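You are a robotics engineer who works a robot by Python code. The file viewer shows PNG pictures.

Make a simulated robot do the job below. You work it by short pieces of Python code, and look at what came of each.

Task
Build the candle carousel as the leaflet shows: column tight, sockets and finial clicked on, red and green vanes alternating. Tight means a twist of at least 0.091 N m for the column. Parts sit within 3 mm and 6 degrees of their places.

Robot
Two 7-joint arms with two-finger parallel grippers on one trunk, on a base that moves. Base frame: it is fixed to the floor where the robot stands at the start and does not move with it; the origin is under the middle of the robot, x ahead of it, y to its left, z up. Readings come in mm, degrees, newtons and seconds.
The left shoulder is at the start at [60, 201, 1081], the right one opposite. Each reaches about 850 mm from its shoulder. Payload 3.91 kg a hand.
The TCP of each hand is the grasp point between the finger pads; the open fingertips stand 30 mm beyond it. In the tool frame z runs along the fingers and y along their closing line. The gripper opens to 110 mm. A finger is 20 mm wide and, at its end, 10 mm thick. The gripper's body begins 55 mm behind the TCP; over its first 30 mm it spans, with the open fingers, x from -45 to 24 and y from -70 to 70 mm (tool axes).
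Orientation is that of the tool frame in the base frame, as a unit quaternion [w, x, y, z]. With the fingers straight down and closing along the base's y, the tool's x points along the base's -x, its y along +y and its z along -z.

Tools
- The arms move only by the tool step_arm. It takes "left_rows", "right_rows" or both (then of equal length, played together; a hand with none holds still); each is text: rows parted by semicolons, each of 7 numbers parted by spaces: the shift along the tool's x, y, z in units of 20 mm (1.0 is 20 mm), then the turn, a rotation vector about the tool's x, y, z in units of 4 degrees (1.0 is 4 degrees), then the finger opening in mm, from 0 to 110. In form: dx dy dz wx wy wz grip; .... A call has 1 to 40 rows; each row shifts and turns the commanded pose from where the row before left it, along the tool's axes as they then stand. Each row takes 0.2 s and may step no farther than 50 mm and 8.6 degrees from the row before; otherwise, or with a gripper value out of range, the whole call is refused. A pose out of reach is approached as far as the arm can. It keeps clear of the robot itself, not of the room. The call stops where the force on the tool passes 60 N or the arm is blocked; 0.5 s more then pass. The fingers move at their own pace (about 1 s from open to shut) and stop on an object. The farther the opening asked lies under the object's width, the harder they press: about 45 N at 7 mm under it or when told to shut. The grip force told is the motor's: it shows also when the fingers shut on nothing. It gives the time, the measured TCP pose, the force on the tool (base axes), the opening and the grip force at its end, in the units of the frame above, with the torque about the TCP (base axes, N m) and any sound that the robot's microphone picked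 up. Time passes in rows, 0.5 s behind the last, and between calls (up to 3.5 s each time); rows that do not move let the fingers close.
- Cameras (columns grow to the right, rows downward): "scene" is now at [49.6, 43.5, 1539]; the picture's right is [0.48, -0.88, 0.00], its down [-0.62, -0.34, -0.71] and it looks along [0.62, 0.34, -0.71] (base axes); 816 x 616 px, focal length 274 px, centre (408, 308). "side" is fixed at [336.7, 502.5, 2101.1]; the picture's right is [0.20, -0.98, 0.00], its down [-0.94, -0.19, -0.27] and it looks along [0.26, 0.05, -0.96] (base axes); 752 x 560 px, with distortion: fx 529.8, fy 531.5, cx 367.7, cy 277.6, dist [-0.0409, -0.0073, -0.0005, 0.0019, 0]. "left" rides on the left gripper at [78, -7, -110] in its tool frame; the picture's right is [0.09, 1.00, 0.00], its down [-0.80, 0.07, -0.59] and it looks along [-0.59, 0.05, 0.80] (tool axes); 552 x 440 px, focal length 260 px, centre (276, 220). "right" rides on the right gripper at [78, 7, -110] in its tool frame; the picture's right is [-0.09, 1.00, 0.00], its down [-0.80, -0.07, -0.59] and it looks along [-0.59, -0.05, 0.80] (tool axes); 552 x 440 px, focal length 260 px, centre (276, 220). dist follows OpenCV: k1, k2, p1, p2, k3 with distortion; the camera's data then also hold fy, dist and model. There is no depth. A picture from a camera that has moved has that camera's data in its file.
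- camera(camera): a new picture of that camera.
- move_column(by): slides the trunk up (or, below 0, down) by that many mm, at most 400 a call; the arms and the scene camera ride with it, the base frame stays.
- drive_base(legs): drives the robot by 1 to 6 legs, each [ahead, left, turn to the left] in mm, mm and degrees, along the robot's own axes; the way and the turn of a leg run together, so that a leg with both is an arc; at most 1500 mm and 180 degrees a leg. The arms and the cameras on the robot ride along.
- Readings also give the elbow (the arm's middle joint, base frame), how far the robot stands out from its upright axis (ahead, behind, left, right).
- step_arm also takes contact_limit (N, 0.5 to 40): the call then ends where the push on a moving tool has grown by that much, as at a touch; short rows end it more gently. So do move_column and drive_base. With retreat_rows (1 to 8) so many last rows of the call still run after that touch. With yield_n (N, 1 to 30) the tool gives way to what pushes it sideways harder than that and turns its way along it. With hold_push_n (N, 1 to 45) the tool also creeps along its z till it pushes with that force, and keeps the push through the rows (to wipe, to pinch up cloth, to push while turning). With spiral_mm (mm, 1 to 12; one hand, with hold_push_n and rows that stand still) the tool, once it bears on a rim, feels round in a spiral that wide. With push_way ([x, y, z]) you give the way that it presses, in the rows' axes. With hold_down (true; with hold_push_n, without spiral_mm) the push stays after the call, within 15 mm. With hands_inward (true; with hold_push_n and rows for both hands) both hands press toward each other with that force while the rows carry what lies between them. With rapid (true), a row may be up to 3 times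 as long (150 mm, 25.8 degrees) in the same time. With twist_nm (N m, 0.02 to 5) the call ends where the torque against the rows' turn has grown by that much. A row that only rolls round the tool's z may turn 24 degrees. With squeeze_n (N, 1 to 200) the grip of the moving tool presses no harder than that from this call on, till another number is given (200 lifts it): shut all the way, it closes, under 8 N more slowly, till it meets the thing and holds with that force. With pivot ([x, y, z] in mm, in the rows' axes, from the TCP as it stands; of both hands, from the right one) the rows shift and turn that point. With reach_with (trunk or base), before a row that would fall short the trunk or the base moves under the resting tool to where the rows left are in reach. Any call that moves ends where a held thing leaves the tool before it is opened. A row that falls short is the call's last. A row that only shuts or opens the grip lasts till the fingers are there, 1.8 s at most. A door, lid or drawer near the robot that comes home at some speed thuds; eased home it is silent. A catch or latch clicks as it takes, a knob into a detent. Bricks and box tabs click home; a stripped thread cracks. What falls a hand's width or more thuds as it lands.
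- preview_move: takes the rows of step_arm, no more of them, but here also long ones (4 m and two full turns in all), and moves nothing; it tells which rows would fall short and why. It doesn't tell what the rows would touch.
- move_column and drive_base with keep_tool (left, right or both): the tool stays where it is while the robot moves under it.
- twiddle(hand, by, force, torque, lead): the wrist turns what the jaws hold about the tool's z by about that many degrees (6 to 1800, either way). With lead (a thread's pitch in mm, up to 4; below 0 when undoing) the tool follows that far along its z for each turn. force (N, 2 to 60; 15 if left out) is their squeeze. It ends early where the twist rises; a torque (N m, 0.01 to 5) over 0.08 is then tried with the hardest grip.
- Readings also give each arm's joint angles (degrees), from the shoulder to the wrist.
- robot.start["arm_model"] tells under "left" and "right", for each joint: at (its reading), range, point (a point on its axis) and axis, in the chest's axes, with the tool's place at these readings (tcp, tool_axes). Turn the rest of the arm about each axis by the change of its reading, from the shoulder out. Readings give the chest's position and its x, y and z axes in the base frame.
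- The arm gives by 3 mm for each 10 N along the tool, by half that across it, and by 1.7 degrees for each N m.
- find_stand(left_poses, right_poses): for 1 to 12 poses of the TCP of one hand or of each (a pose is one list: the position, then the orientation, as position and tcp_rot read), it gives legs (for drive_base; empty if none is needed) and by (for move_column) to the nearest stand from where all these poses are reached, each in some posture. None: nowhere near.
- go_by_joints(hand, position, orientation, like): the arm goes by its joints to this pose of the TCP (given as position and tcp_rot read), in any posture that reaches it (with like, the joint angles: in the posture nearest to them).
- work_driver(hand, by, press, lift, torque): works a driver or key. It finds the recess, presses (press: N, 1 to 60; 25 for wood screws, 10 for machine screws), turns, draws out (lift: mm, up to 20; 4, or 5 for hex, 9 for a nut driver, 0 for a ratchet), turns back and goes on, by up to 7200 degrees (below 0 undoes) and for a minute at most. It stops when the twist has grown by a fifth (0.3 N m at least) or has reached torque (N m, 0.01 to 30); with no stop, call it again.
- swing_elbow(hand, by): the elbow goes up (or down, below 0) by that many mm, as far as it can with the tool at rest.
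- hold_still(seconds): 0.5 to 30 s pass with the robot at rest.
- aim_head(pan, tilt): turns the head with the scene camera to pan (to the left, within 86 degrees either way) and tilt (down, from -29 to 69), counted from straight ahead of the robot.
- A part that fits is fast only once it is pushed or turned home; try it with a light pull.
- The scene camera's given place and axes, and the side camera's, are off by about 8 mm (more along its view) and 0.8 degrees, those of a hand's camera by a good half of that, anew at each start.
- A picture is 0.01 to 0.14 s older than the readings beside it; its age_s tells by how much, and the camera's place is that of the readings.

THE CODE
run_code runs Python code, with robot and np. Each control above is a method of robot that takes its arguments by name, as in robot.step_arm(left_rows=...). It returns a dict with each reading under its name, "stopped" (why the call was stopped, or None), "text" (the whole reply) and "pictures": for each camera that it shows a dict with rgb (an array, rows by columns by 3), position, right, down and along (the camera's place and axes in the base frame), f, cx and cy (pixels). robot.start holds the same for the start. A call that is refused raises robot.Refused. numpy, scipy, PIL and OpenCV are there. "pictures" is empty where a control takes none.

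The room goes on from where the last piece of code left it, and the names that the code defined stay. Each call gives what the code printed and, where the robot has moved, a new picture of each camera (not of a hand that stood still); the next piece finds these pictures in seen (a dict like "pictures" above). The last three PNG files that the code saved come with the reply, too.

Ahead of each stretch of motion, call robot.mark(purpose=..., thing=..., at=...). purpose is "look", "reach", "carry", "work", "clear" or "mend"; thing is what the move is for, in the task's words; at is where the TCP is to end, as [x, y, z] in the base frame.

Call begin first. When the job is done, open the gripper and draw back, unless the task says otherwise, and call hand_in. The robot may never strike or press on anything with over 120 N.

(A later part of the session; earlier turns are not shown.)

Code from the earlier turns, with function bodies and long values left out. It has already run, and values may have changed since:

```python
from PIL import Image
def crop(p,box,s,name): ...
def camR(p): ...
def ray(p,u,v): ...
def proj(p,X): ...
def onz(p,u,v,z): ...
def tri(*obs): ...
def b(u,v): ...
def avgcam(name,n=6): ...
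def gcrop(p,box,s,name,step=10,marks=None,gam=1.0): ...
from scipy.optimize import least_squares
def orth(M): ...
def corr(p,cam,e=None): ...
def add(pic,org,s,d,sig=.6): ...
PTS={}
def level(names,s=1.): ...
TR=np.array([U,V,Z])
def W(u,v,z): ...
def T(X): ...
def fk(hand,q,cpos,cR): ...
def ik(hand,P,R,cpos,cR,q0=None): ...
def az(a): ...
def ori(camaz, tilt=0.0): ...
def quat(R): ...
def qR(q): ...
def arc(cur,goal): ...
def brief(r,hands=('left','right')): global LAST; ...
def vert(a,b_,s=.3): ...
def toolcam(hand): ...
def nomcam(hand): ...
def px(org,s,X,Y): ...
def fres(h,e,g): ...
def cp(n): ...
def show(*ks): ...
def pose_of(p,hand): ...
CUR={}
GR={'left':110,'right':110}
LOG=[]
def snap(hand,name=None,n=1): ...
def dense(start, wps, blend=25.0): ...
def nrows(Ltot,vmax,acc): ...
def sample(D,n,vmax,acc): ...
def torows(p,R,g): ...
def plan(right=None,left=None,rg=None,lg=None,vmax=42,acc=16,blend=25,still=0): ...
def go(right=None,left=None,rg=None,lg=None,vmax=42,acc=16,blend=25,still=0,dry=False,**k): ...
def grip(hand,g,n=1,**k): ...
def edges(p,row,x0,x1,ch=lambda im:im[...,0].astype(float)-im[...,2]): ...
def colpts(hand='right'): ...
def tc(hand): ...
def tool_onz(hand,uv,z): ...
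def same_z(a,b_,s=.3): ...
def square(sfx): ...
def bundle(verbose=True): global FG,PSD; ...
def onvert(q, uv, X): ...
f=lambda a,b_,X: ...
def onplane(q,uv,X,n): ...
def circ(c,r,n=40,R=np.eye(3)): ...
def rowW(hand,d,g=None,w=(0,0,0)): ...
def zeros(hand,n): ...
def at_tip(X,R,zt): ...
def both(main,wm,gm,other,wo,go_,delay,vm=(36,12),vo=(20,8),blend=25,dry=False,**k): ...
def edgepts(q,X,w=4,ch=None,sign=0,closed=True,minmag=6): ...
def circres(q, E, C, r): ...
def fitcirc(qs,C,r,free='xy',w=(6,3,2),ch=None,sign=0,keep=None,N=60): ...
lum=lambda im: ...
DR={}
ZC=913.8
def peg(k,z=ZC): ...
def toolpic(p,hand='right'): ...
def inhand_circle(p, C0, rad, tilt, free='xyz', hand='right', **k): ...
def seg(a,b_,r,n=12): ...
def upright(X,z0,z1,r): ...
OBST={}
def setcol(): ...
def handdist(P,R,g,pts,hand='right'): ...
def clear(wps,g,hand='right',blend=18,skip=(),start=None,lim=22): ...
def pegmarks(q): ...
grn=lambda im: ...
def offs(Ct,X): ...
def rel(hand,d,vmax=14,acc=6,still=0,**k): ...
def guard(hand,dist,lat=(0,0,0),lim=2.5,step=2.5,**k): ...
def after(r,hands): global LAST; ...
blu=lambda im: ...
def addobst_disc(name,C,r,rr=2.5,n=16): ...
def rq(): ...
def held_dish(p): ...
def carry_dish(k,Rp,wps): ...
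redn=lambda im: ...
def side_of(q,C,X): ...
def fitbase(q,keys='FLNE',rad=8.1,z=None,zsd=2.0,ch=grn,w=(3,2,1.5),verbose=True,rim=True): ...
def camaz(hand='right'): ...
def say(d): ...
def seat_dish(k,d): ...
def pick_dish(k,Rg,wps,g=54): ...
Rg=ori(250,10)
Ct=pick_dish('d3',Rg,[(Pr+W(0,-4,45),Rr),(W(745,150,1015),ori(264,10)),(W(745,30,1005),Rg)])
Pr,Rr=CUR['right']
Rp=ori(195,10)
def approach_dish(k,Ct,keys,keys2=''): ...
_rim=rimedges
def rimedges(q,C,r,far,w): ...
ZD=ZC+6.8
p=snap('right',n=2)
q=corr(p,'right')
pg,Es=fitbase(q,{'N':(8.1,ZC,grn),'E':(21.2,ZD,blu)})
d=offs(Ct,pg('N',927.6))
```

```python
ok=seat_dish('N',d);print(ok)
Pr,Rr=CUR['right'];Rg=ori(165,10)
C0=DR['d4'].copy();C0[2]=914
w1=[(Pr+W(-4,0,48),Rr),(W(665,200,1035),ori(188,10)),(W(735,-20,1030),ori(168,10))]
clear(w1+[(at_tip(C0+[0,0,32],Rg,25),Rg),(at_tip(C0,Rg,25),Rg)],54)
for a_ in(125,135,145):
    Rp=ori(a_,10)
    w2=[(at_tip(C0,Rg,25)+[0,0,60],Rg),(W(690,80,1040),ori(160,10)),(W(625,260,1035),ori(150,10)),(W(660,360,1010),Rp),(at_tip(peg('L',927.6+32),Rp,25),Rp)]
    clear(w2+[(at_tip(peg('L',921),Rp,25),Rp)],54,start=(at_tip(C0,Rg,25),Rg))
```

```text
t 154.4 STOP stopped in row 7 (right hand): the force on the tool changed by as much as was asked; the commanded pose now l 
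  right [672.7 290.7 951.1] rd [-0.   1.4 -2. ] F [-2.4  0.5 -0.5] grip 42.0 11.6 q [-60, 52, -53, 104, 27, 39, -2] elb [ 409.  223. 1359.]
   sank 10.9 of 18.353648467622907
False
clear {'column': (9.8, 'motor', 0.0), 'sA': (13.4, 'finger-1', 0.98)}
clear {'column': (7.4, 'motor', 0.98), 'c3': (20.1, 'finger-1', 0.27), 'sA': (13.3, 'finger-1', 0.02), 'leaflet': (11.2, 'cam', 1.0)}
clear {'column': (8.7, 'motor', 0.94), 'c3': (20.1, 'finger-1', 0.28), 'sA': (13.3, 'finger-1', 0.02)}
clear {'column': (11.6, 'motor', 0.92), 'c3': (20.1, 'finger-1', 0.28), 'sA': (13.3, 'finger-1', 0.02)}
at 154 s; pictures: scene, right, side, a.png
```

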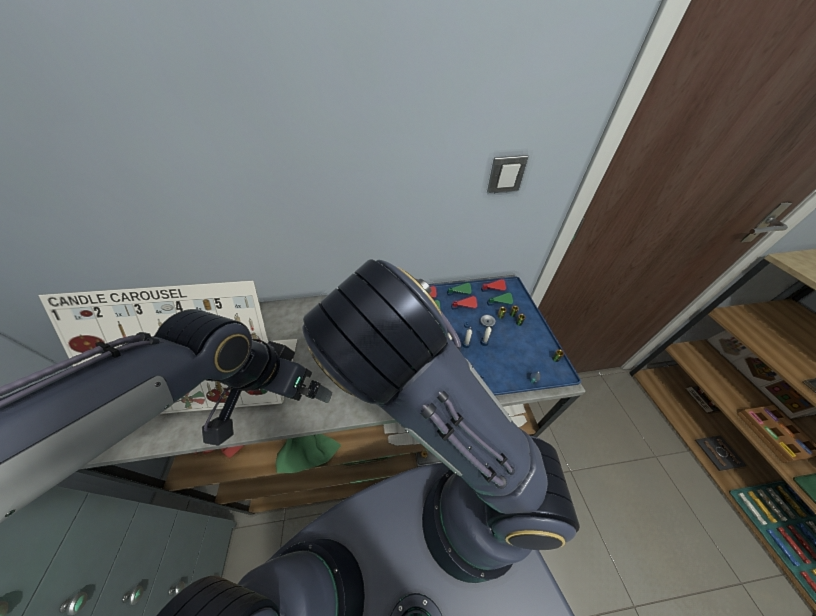

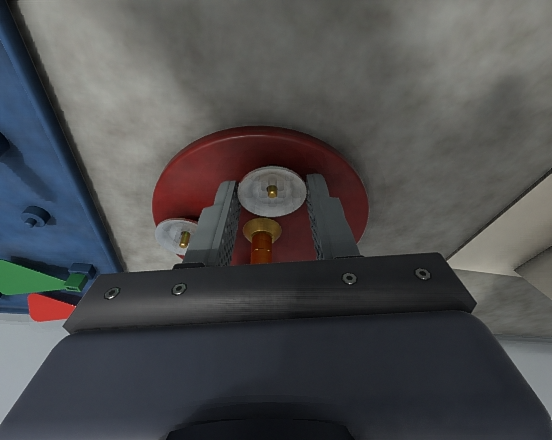

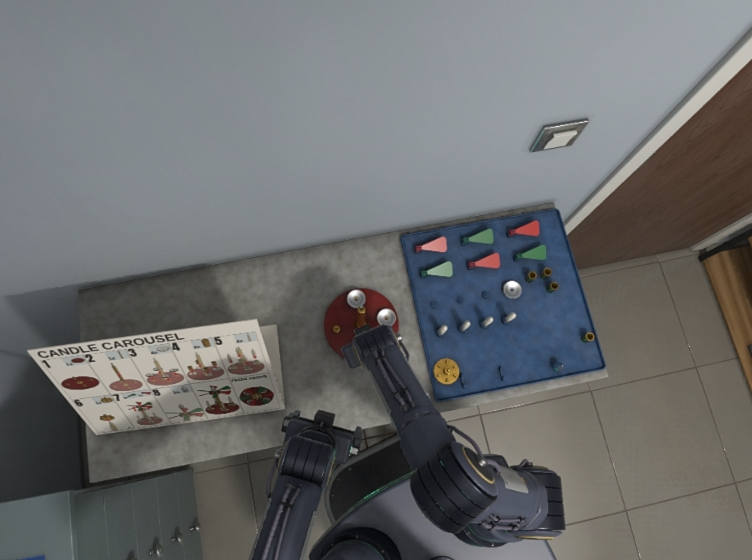

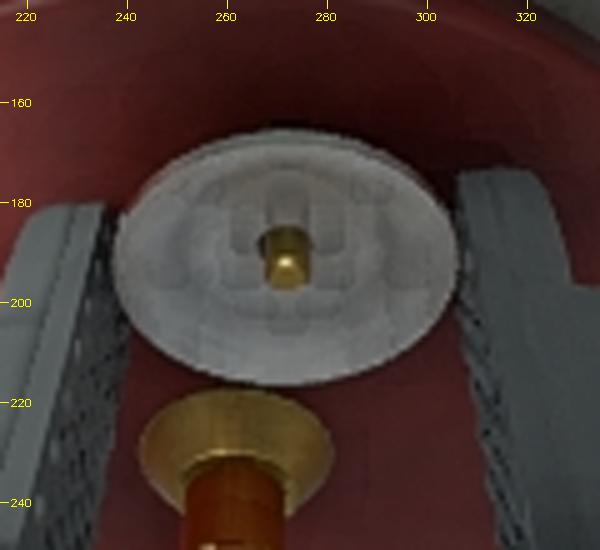

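```python
r=guard('right',6,lat=W(-.8,.1,0),lim=4,step=2)
robot.mark(purpose='clear',thing='drip dish',at=CUR['right'][0].tolist())
grip('right',54);p=snap('right',n=2);gcrop(p,(215,140,335,250),5,'a.png',step=20,gam=.9)
q=corr(p,'right');pg,Es=fitbase(q,{'E':(21.2,ZD,blu)});C,_,_,info=fitcirc(q,pg('N',ZD),21.2,'xyz',ch=blu,sign=-1,w=(4,2));print(T(C-pg('N',ZD)),info)
```

```text
t 155.4  
  right [671.9 290.8 946.6] rd [ 0.1  0.4 -1.5] F [ 0.3 -0.2  0.8] grip 42.0 11.6 q [-60, 52, -53, 105, 27, 38, -2] elb [ 412.  228. 1355.]
   sank 4.5 of 6
t 155.9  {'right_mean force': [0.0, -0.28, 1.08]}
  right [672.3 290.8 944.2] rd [ 0.8  0.7 -1.3] F [ 0.6  0.3 -0.2] grip 54.0 0.1 q [-60, 52, -53, 105, 27, 38, -2] elb [ 412.  231. 1354.]
base fit [ 0.77 -1.23 -1.  ] -0.07 28 0.2
[0.28 0.25 1.48] (51, 0.16)
at 156 s; pictures: scene, right, side, a.png
```

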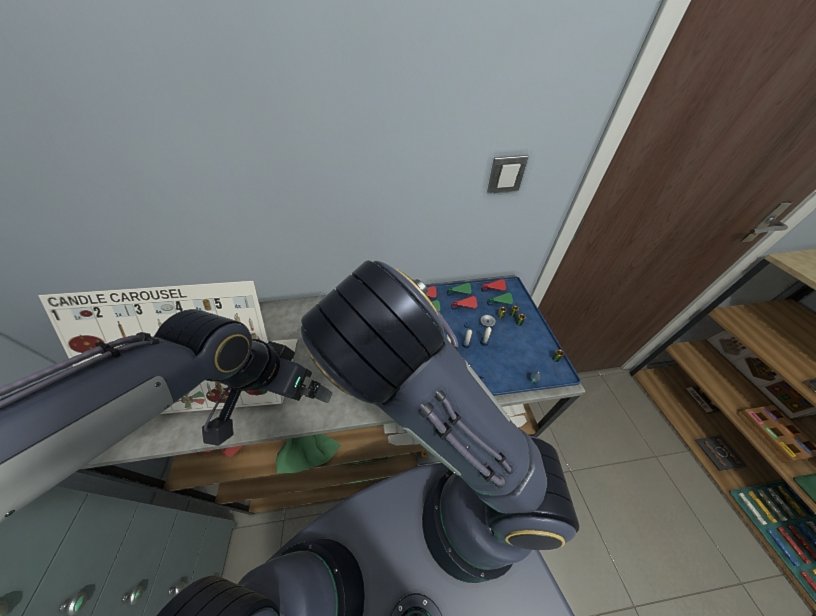

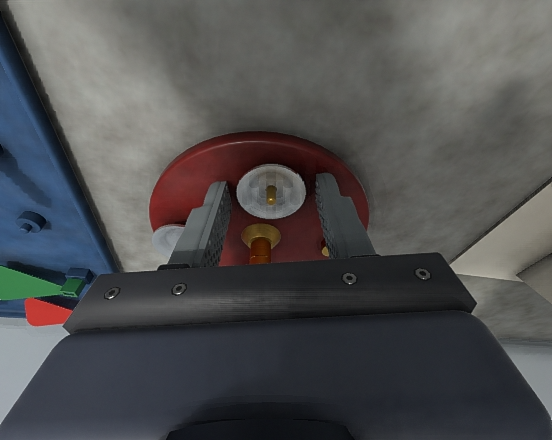

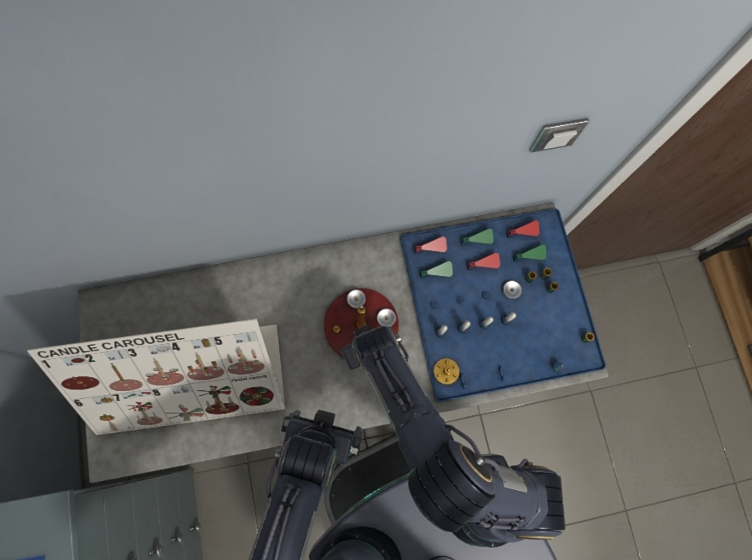

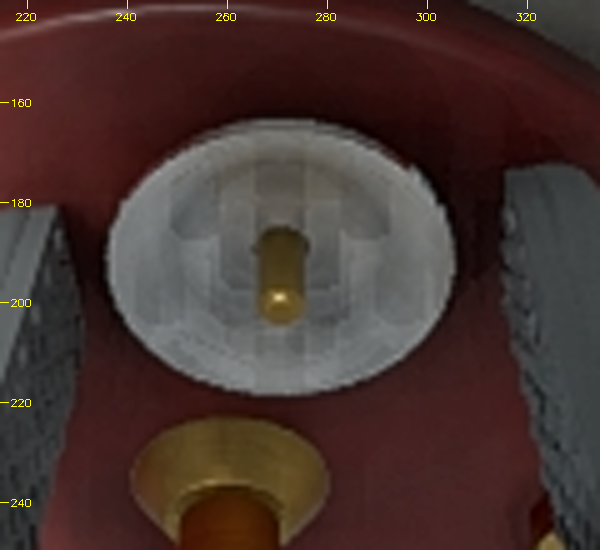

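```python
def hand_cloud(hand):
    P,R=CUR[hand];g=GR[hand];cy=7 if hand=='right' else -7
    L=[seg([0,s*(g/2+6),25],[0,s*(g/2+8),-55],11,6) for s in(1,-1)]+[seg([0,-48,-82],[0,48,-82],34,6),seg([0,0,-110],[0,0,-205],52,5),seg([30,cy,-120],[86,cy,-122],22,4)]
    A_=np.vstack(L);return np.c_[A_[:,:3]@R.T+P,A_[:,3]]
snap('left');OBST['lefthand']=hand_cloud('left')
for k in 'FEN': addobst_disc('dish'+k,peg(k,ZD-2),21.2)
Pr,Rr=CUR['right'];Rg=ori(168,10)
_o=OBST.pop('dishN')
Ct=pick_dish('d4',Rg,[(Pr+W(-4,0,48),Rr),(W(665,200,1035),ori(188,10)),(W(735,-20,1030),ori(170,10))])
OBST['dishN']=_o
Pr,Rr=CUR['right'];Rp=ori(142,10)
w2=[(Pr+[0,0,62],Rg),(W(690,80,1045),ori(166,10)),(W(640,250,1035),ori(162,10)),(W(680,352,1008),ori(145,10))]
clear(w2+[(at_tip(peg('L',927.6+32),Rp,25),Rp)],48,lim=50)
go(right=w2+[(at_tip(peg('L',927.6+32),Rp,25),Rp),(at_tip(peg('L',921),Rp,25),Rp)],dry=True);
```

```text
clear {'column': (10.3, 'motor', 0.0), 'sA': (11.8, 'finger-1', 0.97)}
t 159.9  
  right [738.7 -66.8 970.6] rd [-0.5  0.5 -2.3] F [-0.2 -0.6 -0.4] grip 54.0 0.1 q [-20, 32, -64, 102, 22, 42, -22] elb [ 494.   62. 1367.]
   err [-2.7  1.5 -0. ] [0.41 0.03 0.06]
dish [ 1.64 -0.62 -0.86] (60, 0.12)
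t 161.2  
  right [744.6 -69.8 938.3] rd [ 1.7  0.6 -0.5] F [ 0.2 -1.2  0.3] grip 54.0 0.0 q [-15, 36, -60, 102, 26, 37, -25] elb [ 517.   61. 1355.]
   err [ 1.5 -0.9  0.6] [-0.17 -0.26  0.05]
in hand [ 2.16  1.03 25.65] (60, 0.09)
t 162.7  {'right_mean force': [-0.02, -0.2, 0.57]}
  right [743.7 -70.3 937.6] rd [2.6 1.7 0.4] F [-0.2 -0.3  1.7] grip 40.1 12.3 q [-15, 36, -60, 102, 26, 37, -25] elb [ 520.   60. 1356.]
held [ 1.71 -0.05 25.73]
clear {'column': (9.3, 'motor', 0.97), 'c1': (33.5, 'finger-1', 0.52), 'c2': (32.4, 'finger-1', 0.4), 'c3': (25.3, 'finger-1', 0.32), 'c4': (28.8, 'finger-1', 0.24), 'sA': (9.7, 'finger-1', 0.02), 'sB': (40.4, 'finger-1', 0.0), 'sC': (42.5, 'finger-1', 0.0), 'leaflet': (43.8, 'cam', 1.0), 'lefthand': (29.6, 'cam', 0.77), 'dishN': (42.3, 'finger-1', 1.0)}
17 rows; every row is in reach
at 163 s; pictures: scene, right, side
```

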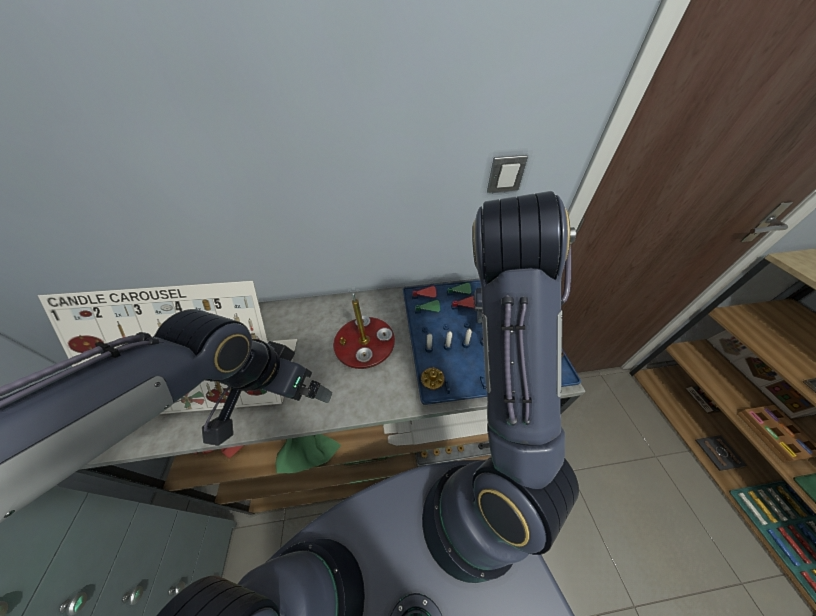

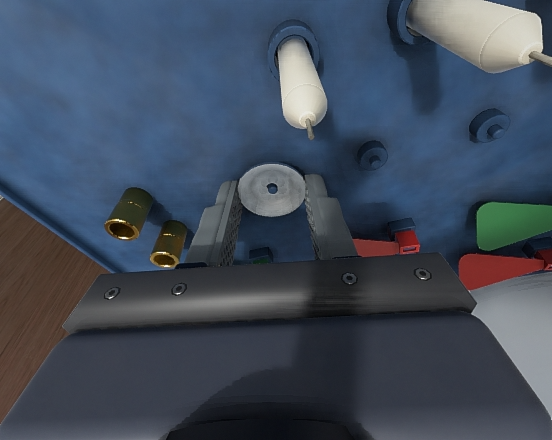

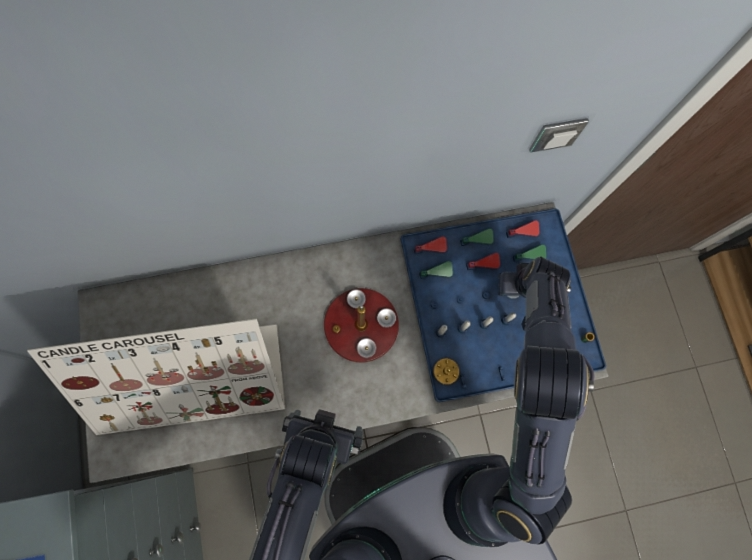

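```python
rc=snap('right','rc',2)
carry_dish('L',Rp,w2)
DISH=(21.2,ZD,blu);COL=(8.1,ZC,grn)
d=approach_dish('L',Ct,{'L':COL,'N':DISH},{'L':COL,'N':DISH})
```

```text
clear {'column': (9.2, 'motor', 0.92), 'sA': (9.7, 'finger-1', 0.02)}
t 167.6  {'right_mean force': [0.13, 0.12, -0.07]}
  right [728.2 353.5 981.1] rd [ 0.1  1.4 -1.1] F [ 1.2 -0.9 -1.3] grip 40.1 12.2 q [-61, 71, -68, 78, 36, 65, 53] elb [ 409.  312. 1280.]
   err [ 1.1 -0.2 -3.1] [ 0.08 -0.26 -0.02]
base fit [ 0.06 -1.15 -0.  ] -0.01 105 0.13
   to camera -1.28 right -1.46 down 27.92
t 168.8  {'right_mean force': [0.06, 0.06, 0.06]}
  right [728.1 350.1 965.7] rd [ 0.5  1.9 -1.8] F [-0.5  0.8 -0.3] grip 40.1 12.5 q [-61, 73, -68, 79, 38, 64, 52] elb [ 410.  318. 1273.]
   err [-0.2 -1.5  2.5] [-0.15  0.07 -0.02]
base fit [ 0.31 -2.26  1.1 ] 0.06 89 0.15
   to camera -0.01 right 0.61 down 11.40
at 169 s; pictures: scene, right, side, b.png
```

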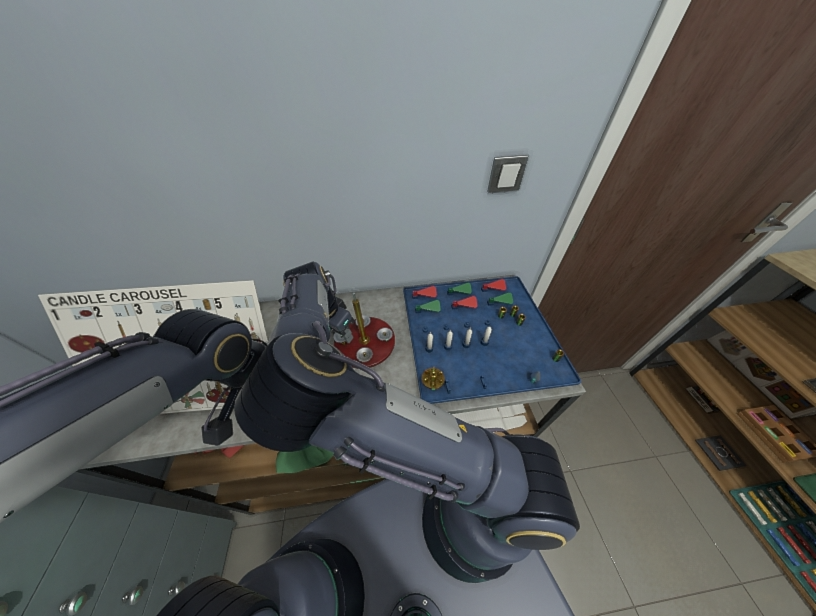

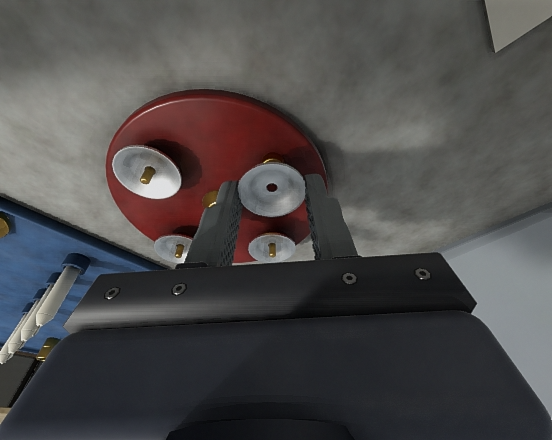

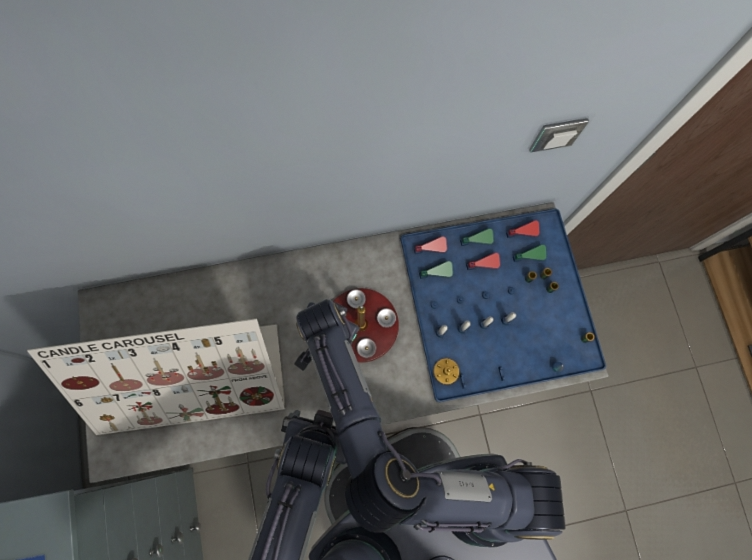

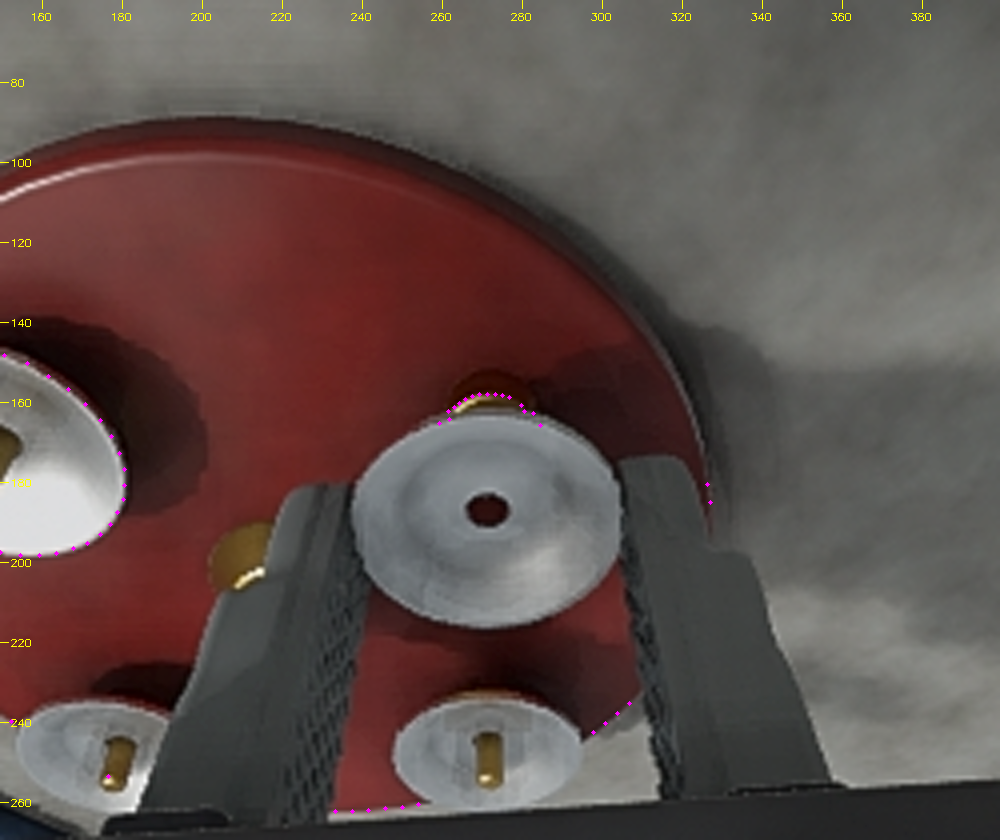

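```python
def seat_dish(k,d):
    need=-d[2]+13.8-6.8
    z0=CUR['right'][0][2]
    r=guard('right',need+1,lat=[d[0]*.6,d[1]*.6,0],lim=4)
    p=snap('right',n=2);ims=[gcrop(p,(215,140,335,250),5,None,step=20,gam=.9)]
    ok=z0-CUR['right'][0][2]>need-4.5
    if ok:
        robot.mark(purpose='clear',thing='drip dish',at=CUR['right'][0].tolist())
        grip('right',54);p=snap('right',n=2);ims.append(gcrop(p,(215,140,335,250),5,None,step=20,gam=.9))
    Image.fromarray(np.hstack(ims)).save('a.png');return ok
print(seat_dish('L',d))
yel=lambda im:im[...,0]
SK={}
for k,ps in dict(sA=['r2','r3'],sB=['r2','rc'],sC=['r2','r3','rc']).items():
    C,r_,Es,info=fitcirc([cp(p) for p in ps],PTS[k],10.4,'xyzr',w=(3,2,1.5),ch=yel,sign=-1);SK[k]=C;print(k,T(C),r_,info)
    C2,r2_,Es,info=fitcirc([cp(p) for p in ps],C,7.6,'r',w=(2,1.5),ch=yel,sign=1);print('  inner',r2_,info)
q=cp('rc');gcrop(rc,(95,180,200,275),9,'b.png',gam=.8,marks=proj(q,np.vstack([circ(SK[k],10.4,24) for k in('sB','sC')]+[circ([*SK[k][:2],900.5],10.4,24) for k in('sB','sC')])));
```

```text
t 170.7  
  right [729.9 351.9 947.1] rd [-0.3  1.2 -1.9] F [-0.1 -0.7  0.7] grip 40.1 12.1 q [-60, 72, -64, 79, 36, 60, 54] elb [ 417.  314. 1270.]
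   sank 18.6 of 19.397454253202227
t 171.6  {'right_mean force': [0.01, -0.22, 0.61]}
  right [730.1 351.3 946.4] rd [-1.2  1.7 -1.8] F [-0.2  0.1  0.4] grip 54.0 0.1 q [-59, 72, -64, 79, 36, 60, 54] elb [ 421.  314. 1273.]
True
sA [ 766.38 -119.21  930.47] 9.653708900261861 (109, 0.2)
  inner 6.915547842983873 (113, 0.19)
sB [ 768.29 -156.5   929.38] 9.72783258774709 (92, 0.26)
  inner 6.9670133454685015 (82, 0.43)
sC [ 733.23 -162.34  929.84] 9.670676327825472 (124, 0.25)
  inner 6.921553506385352 (132, 0.26)
at 172 s; pictures: scene, right, side, a.png, b.png
```

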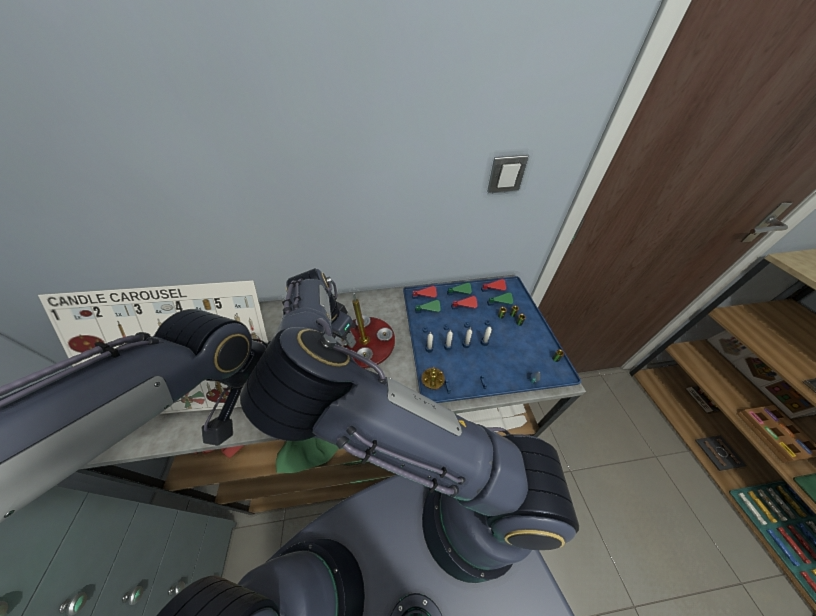

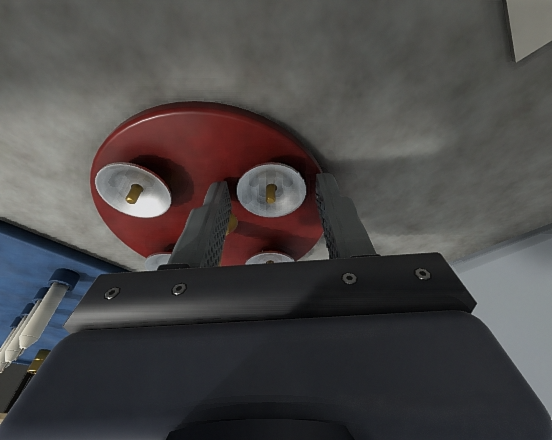

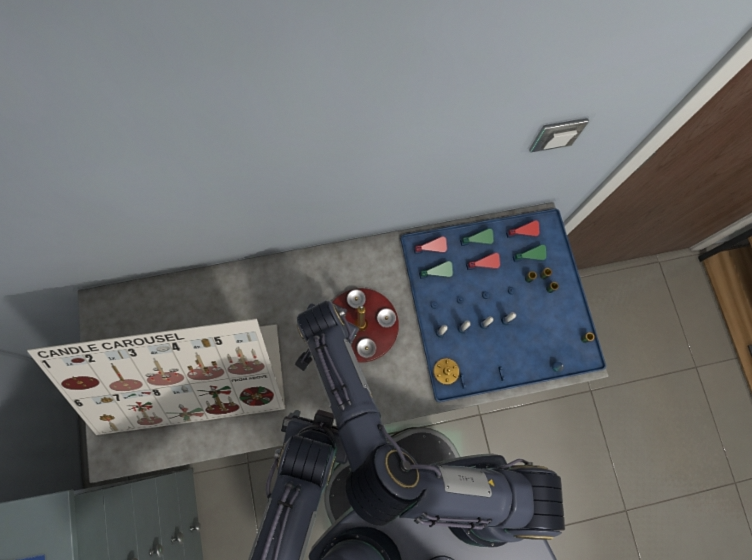

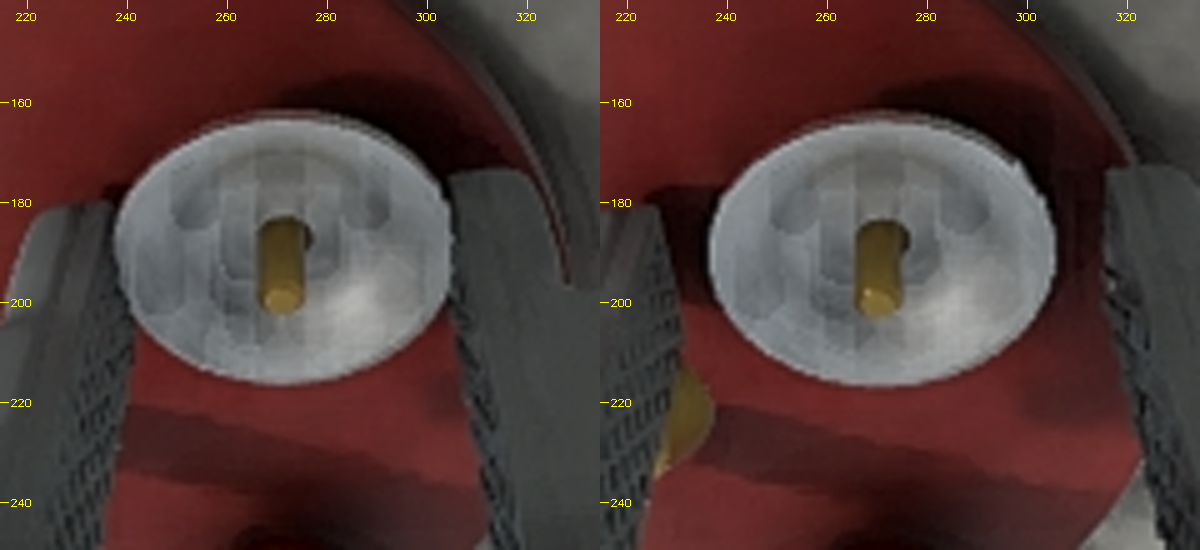

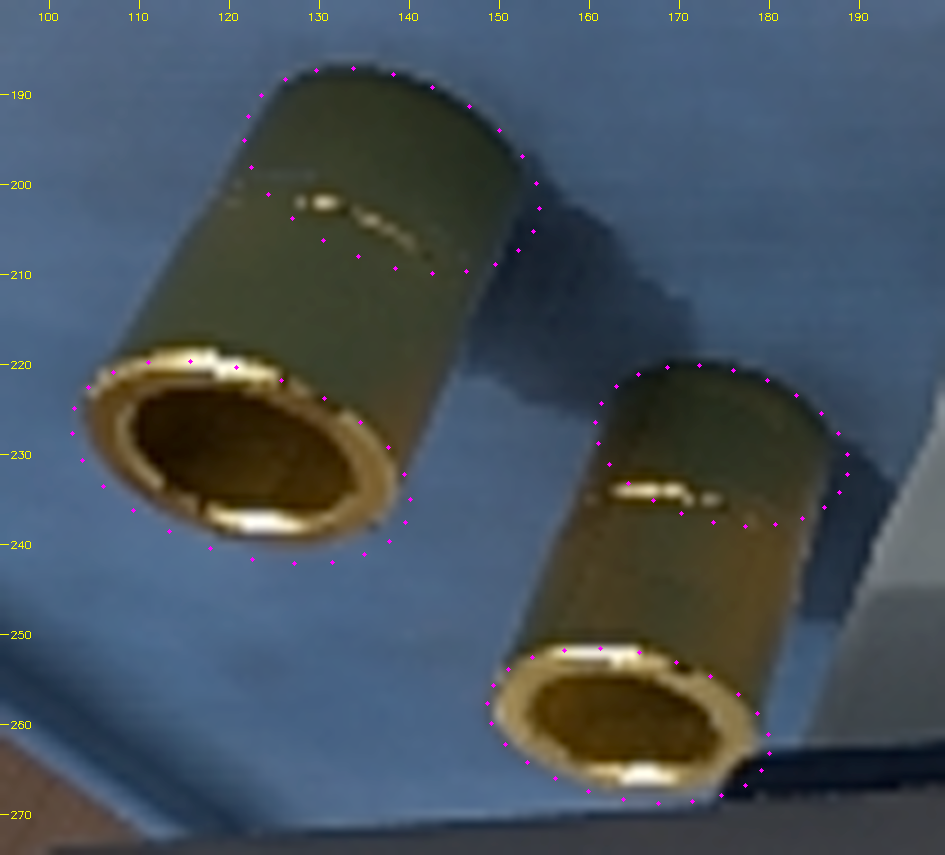

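```python
D=np.array([T(Q-P) for h,P,Q in LOG if h=='right']);print(D.mean(0),D.std(0));RD=D.mean(0)@TR
addobst_disc('dishL',peg('L',ZD-2),21.2)
SK['sD']=PTS['sD'].copy()
for k in SK: SK[k][2]=930.
def fused():
    # camera of the last picture, shifted half way to the TCP reading
    return (np.array(LAST['right_position'])-RD-CUR['right'][0])/2
def fitring(q,C0,free='xy',w=(6,3,1.5),zsd=1.,ro=9.68,ri=6.92,bottom=None):
    x=np.zeros(3)
    for ww in w:
        Es=[edgepts(q,circ(C0+x,ro,48),ww,yel,-1)[0],edgepts(q,circ(C0+x,ri,48),min(ww,3),yel,1)[0] if ww<4 else np.zeros((0,2))]
        f=lambda x:np.concatenate([circres(q,E,C0+x,r_) for E,r_ in zip(Es,(ro,ri)) if len(E)])
        s=least_squares(lambda x:np.r_[f(x),x[2]/(zsd if 'z' in free and ww<4 else .01)],x,loss='cauchy',f_scale=.5 if ww<4 else 1.5);x=s.x
    return C0+x,Es,(int((np.abs(f(x))<.7).sum()),round(float(np.median(np.abs(f(x)))),2))
ZT=10.
def pick_socket(k,Rg,wps,g=32):
    C0=SK[k].copy();ob=OBST.pop(k)
    pre=at_tip(C0+[0,0,34],Rg,ZT);fin=at_tip(C0,Rg,ZT)
    robot.mark(purpose='reach',thing='socket',at=fin.tolist())
    g0=GR['right'];assert clear(wps+[(pre,Rg),(fin,Rg)],g)>2
    go(right=wps+[(pre,Rg)],rg=lambda i,n:g0 if i<2 else g,blend=18,vmax=40,acc=13)
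    q=rq();C,Es,info=fitring(q,C0-fused()*[0,0,1]);print('socket',T(C-C0),info)
    gcrop(q,(200,110,350,250),5,'b.png',step=20,gam=.9,marks=np.vstack(Es))
    assert info[0]>45 and np.linalg.norm(C-C0)<7
    go(right=[(at_tip(C,Rg,ZT),Rg)],vmax=14,acc=6)
    q=rq();C,Es,info=fitring(q,np.r_[C[:2],930-fused()[2]],w=(5,3,1.5));P,R=CUR['right'];c0=R.T@(C-P);print('in hand',c0,info)
    assert abs(c0[1])<3.5 and abs(c0[0])<4
    r=grip('right',0,squeeze_n=200)
    assert 15.5<r['right_grip_width']<21
    q=rq();C,Es,info=fitring(q,np.r_[C[:2],930-fused()[2]],w=(3,1.5));P,R=CUR['right'];c1=R.T@(C-P);print('held',c1,info)
    gcrop(q,(230,160,320,245),9,'c.png',step=20,gam=.9,marks=np.vstack(Es+[proj(q,circ(C-[0,0,30],9.68,24))]))
    return c0,c1
Pr,Rr=CUR['right'];Rg=ori(165,10)
wL=[(Pr+[0,0,42],Rr),(W(680,352,1008),ori(145,10)),(W(640,250,1025),ori(160,10)),(W(615,-100,1030),Rg)]
_o=OBST.pop('dishL');cs=pick_socket('sD',Rg,wL);OBST['dishL']=_o
```

```text
[ 0.14  1.12 -1.46] [0.81 0.79 0.9 ]
clear {'column': (7.8, 'motor', 0.08)}
t 176.4  
  right [ 602.6 -210.1  972.8] rd [-0.4  0.7 -1.8] F [1.1 0.2 0. ] grip 36.9 0.0 q [-69, -11, -118, 111, -28, 41, -6] elb [ 342. -116. 1371.]
   err [ 0.3 -0.8 -1. ] [-0.08  0.21  0.14]
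socket [ 1.96 -0.05  0.18] (86, 0.22)
t 179.4  
  right [ 601.1 -209.2  940.5] rd [ 1.   2.4 -2.7] F [-0.7 -0.5  0. ] grip 33.9 0.0 q [-74, -16, -123, 113, -37, 36, 1] elb [ 343. -142. 1355.]
   err [-3.1  0.2  0.4] [-0.03 -0.59  0.09]
in hand [-1.35 -1.   10.29] (81, 0.21)
t 179.9  {'right_mean force': [-0.05, 0.0, -0.1]}
  right [ 603.2 -206.7  940.4] rd [-0.4 -0.2 -0.8] F [ 0.2 -0.9  0.6] grip 18.4 44.9 q [-74, -16, -122, 114, -37, 36, 1] elb [ 343. -142. 1355.]
held [-1.04 -1.54 11.12] (26, 0.44)
at 180 s; pictures: scene, right, side, b.png, c.png
```

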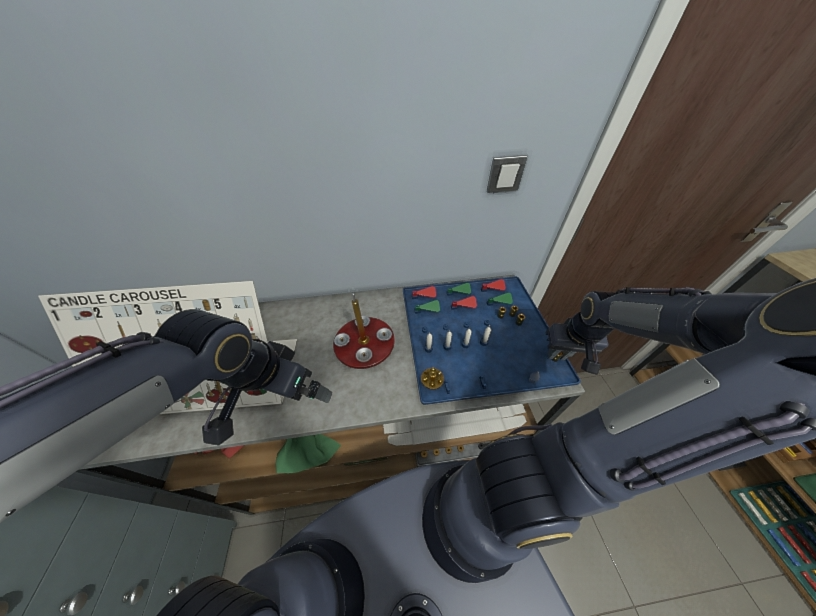

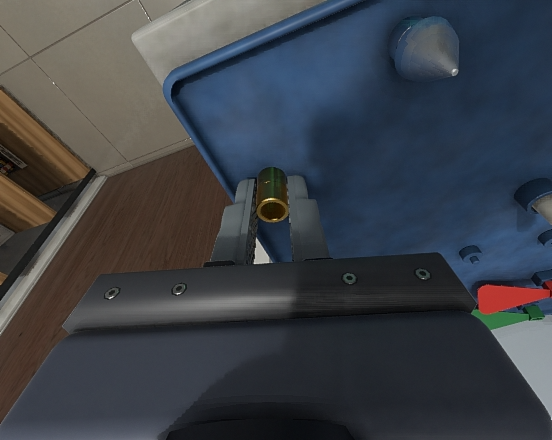

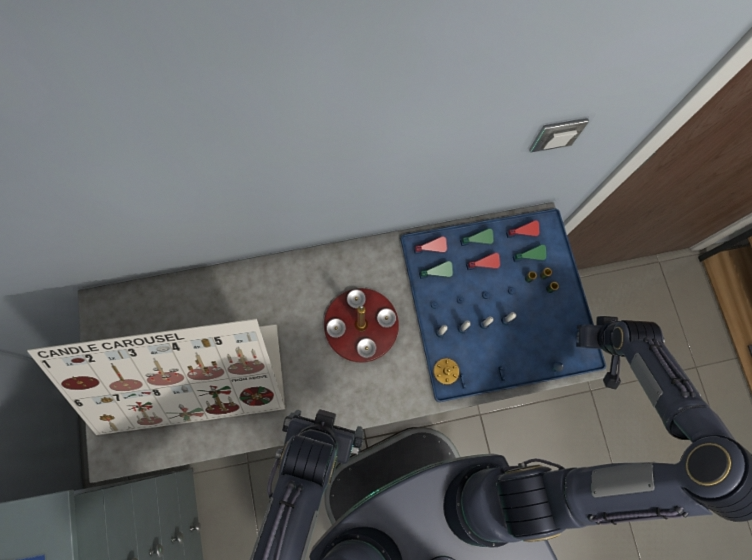

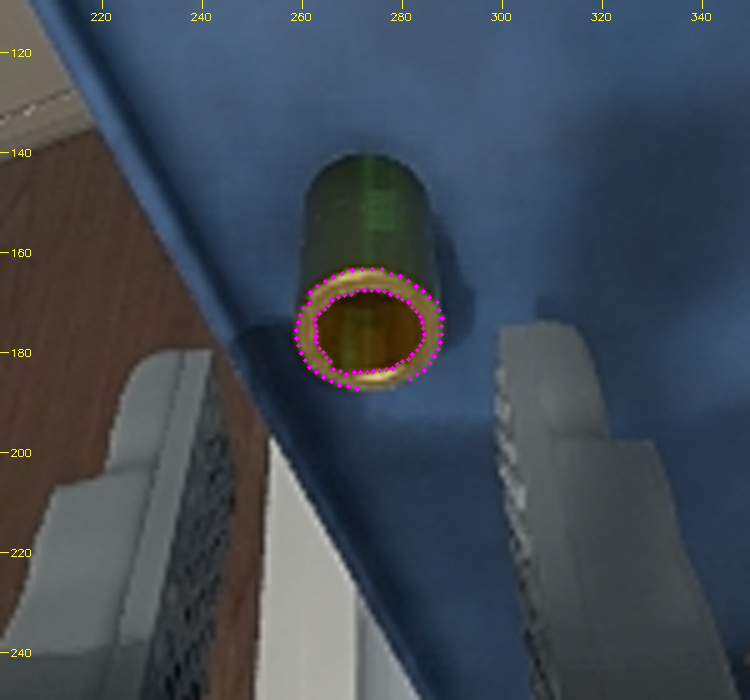

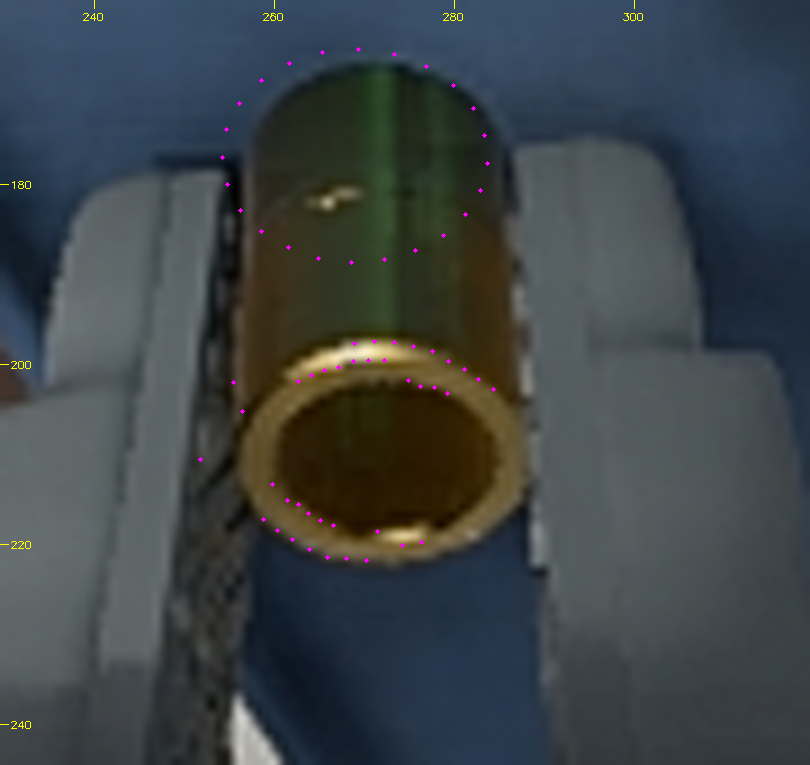

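```python
def levelcam(p,tilt=10,hand='right'):
    R=ori(0,tilt);q0=tc(hand);return dict(q0,rgb=p['rgb'],position=R@q0['position'],right=R@q0['right'],down=R@q0['down'],along=R@q0['along']),R
def held_socket(c0,free='xy',name='c.png'):
    q,R=levelcam(snap('right',n=2));C,Es,info=fitring(q,R@np.array([c0[0],0,c0[2]]),free,w=(3,2,1.5),zsd=1.)
    print('held',R.T@C,info)
    if name: gcrop(q,(230,155,320,245),8,name,step=20,gam=.9,marks=np.vstack(Es+[proj(q,circ(C-[0,0,30],9.68,24))]))
    return R.T@C
c1=held_socket(cs[0],'xyz');c1=held_socket(cs[0])
def carry_socket(k,Rp,wps,c,dry=False,h=16):
    bot=c+ori(0,10).T@np.array([0,0,-30.])
    pre=peg(k,927.6+h)-Rp@bot;fin=peg(k,917)-Rp@bot
    o=OBST.pop('dish'+k);m=clear(wps+[(pre,Rp),(fin,Rp)],32);OBST['dish'+k]=o;assert m>3
    if dry: go(right=wps+[(pre,Rp),(fin,Rp)],dry=True);return
    robot.mark(purpose='carry',thing='socket',at=fin.tolist())
    go(right=wps+[(pre,Rp)],blend=18,vmax=40,acc=12,still=2);return bot
Pr,Rr=CUR['right'];Rp=ori(142,10)
w2=[(Pr+[0,0,60],Rg),(W(610,-60,1040),Rg),(W(640,250,1035),ori(160,10)),(W(680,352,1010),ori(145,10))]
carry_socket('L',Rp,w2,c1,dry=True)
```

```text
held [-1.37  0.23 10.19] (67, 0.37)
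held [-1.45  0.22 10.31] (68, 0.37)
clear {'column': (8.8, 'motor', 0.94)}
19 rows; every row is in reach
at 180 s; pictures: scene, side, c.png
```

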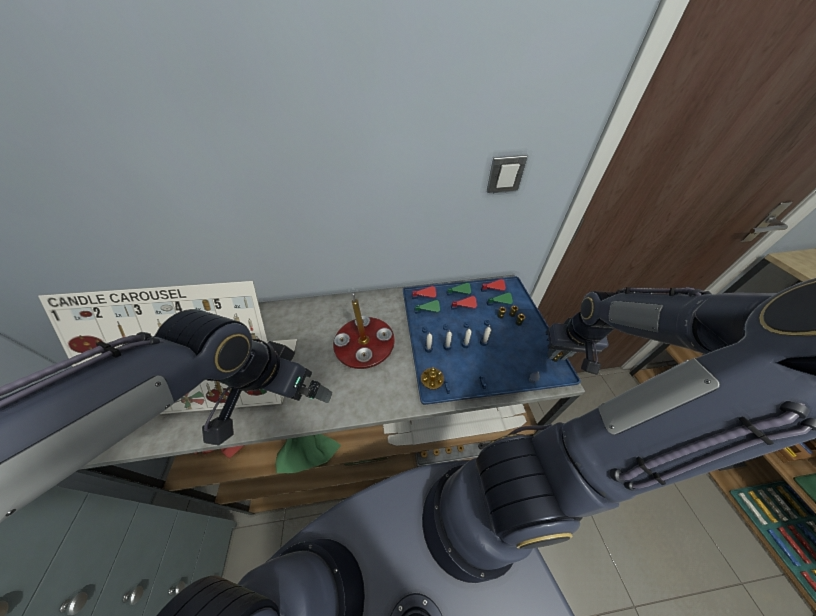

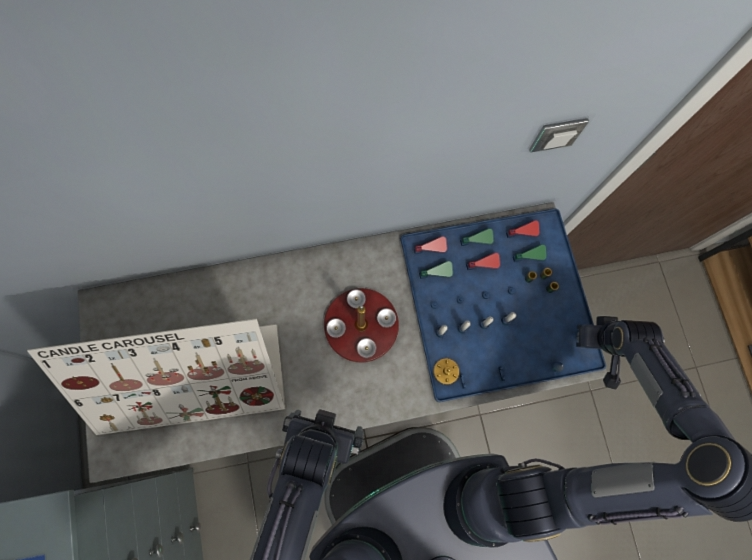

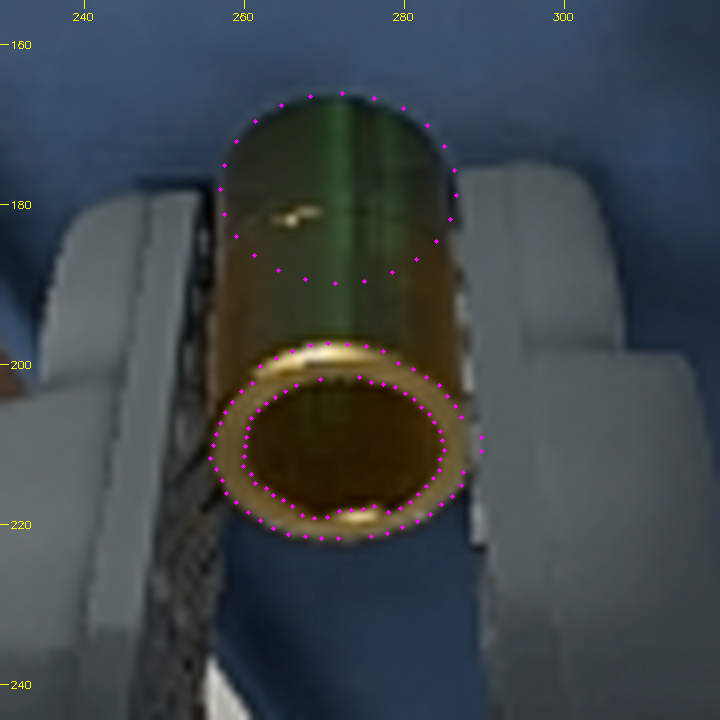

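```python
bot=carry_socket('L',Rp,w2,c1,h=17)
def look_peg(k,bot,keys,name='a.png'):
    p=snap('right',n=2);q=corr(p,'right');pg,Es=fitbase(q,keys,w=(4,2,1.5));d=offs(bot,pg(k,927.6));say(d)
    P,R=CUR['right']
    if name: gcrop(p,(205,115,345,240),8,name,step=20,gam=.9,marks=np.vstack(list(Es.values())+[proj(q,[pg(k,927.6),pg(k,917.2)]),proj(q,circ(P+R@bot,9.68,16))]))
    return d,pg,q
d,pg,q=look_peg('L',bot,{'L':DISH,'N':DISH,'F':DISH});
```

```text
clear {'column': (8.8, 'motor', 0.94)}
t 185.1  {'right_mean force': [0.07, 0.03, -0.24]}
  right [729.5 348.5 986.3] rd [ 0.1  2.3 -2.5] F [-0.4  0.7 -0.2] grip 18.4 45.0 q [-62, 72, -70, 78, 38, 67, 52] elb [ 407.  316. 1273.]
   err [ 1.7 -4.3  1.8] [ 0.19 -0.04 -0.12]
base fit [ 0.77 -2.74  1.96] 0.04 116 0.23
   to camera 1.65 right 0.54 down 16.88
at 185 s; pictures: scene, right, side, a.png
```

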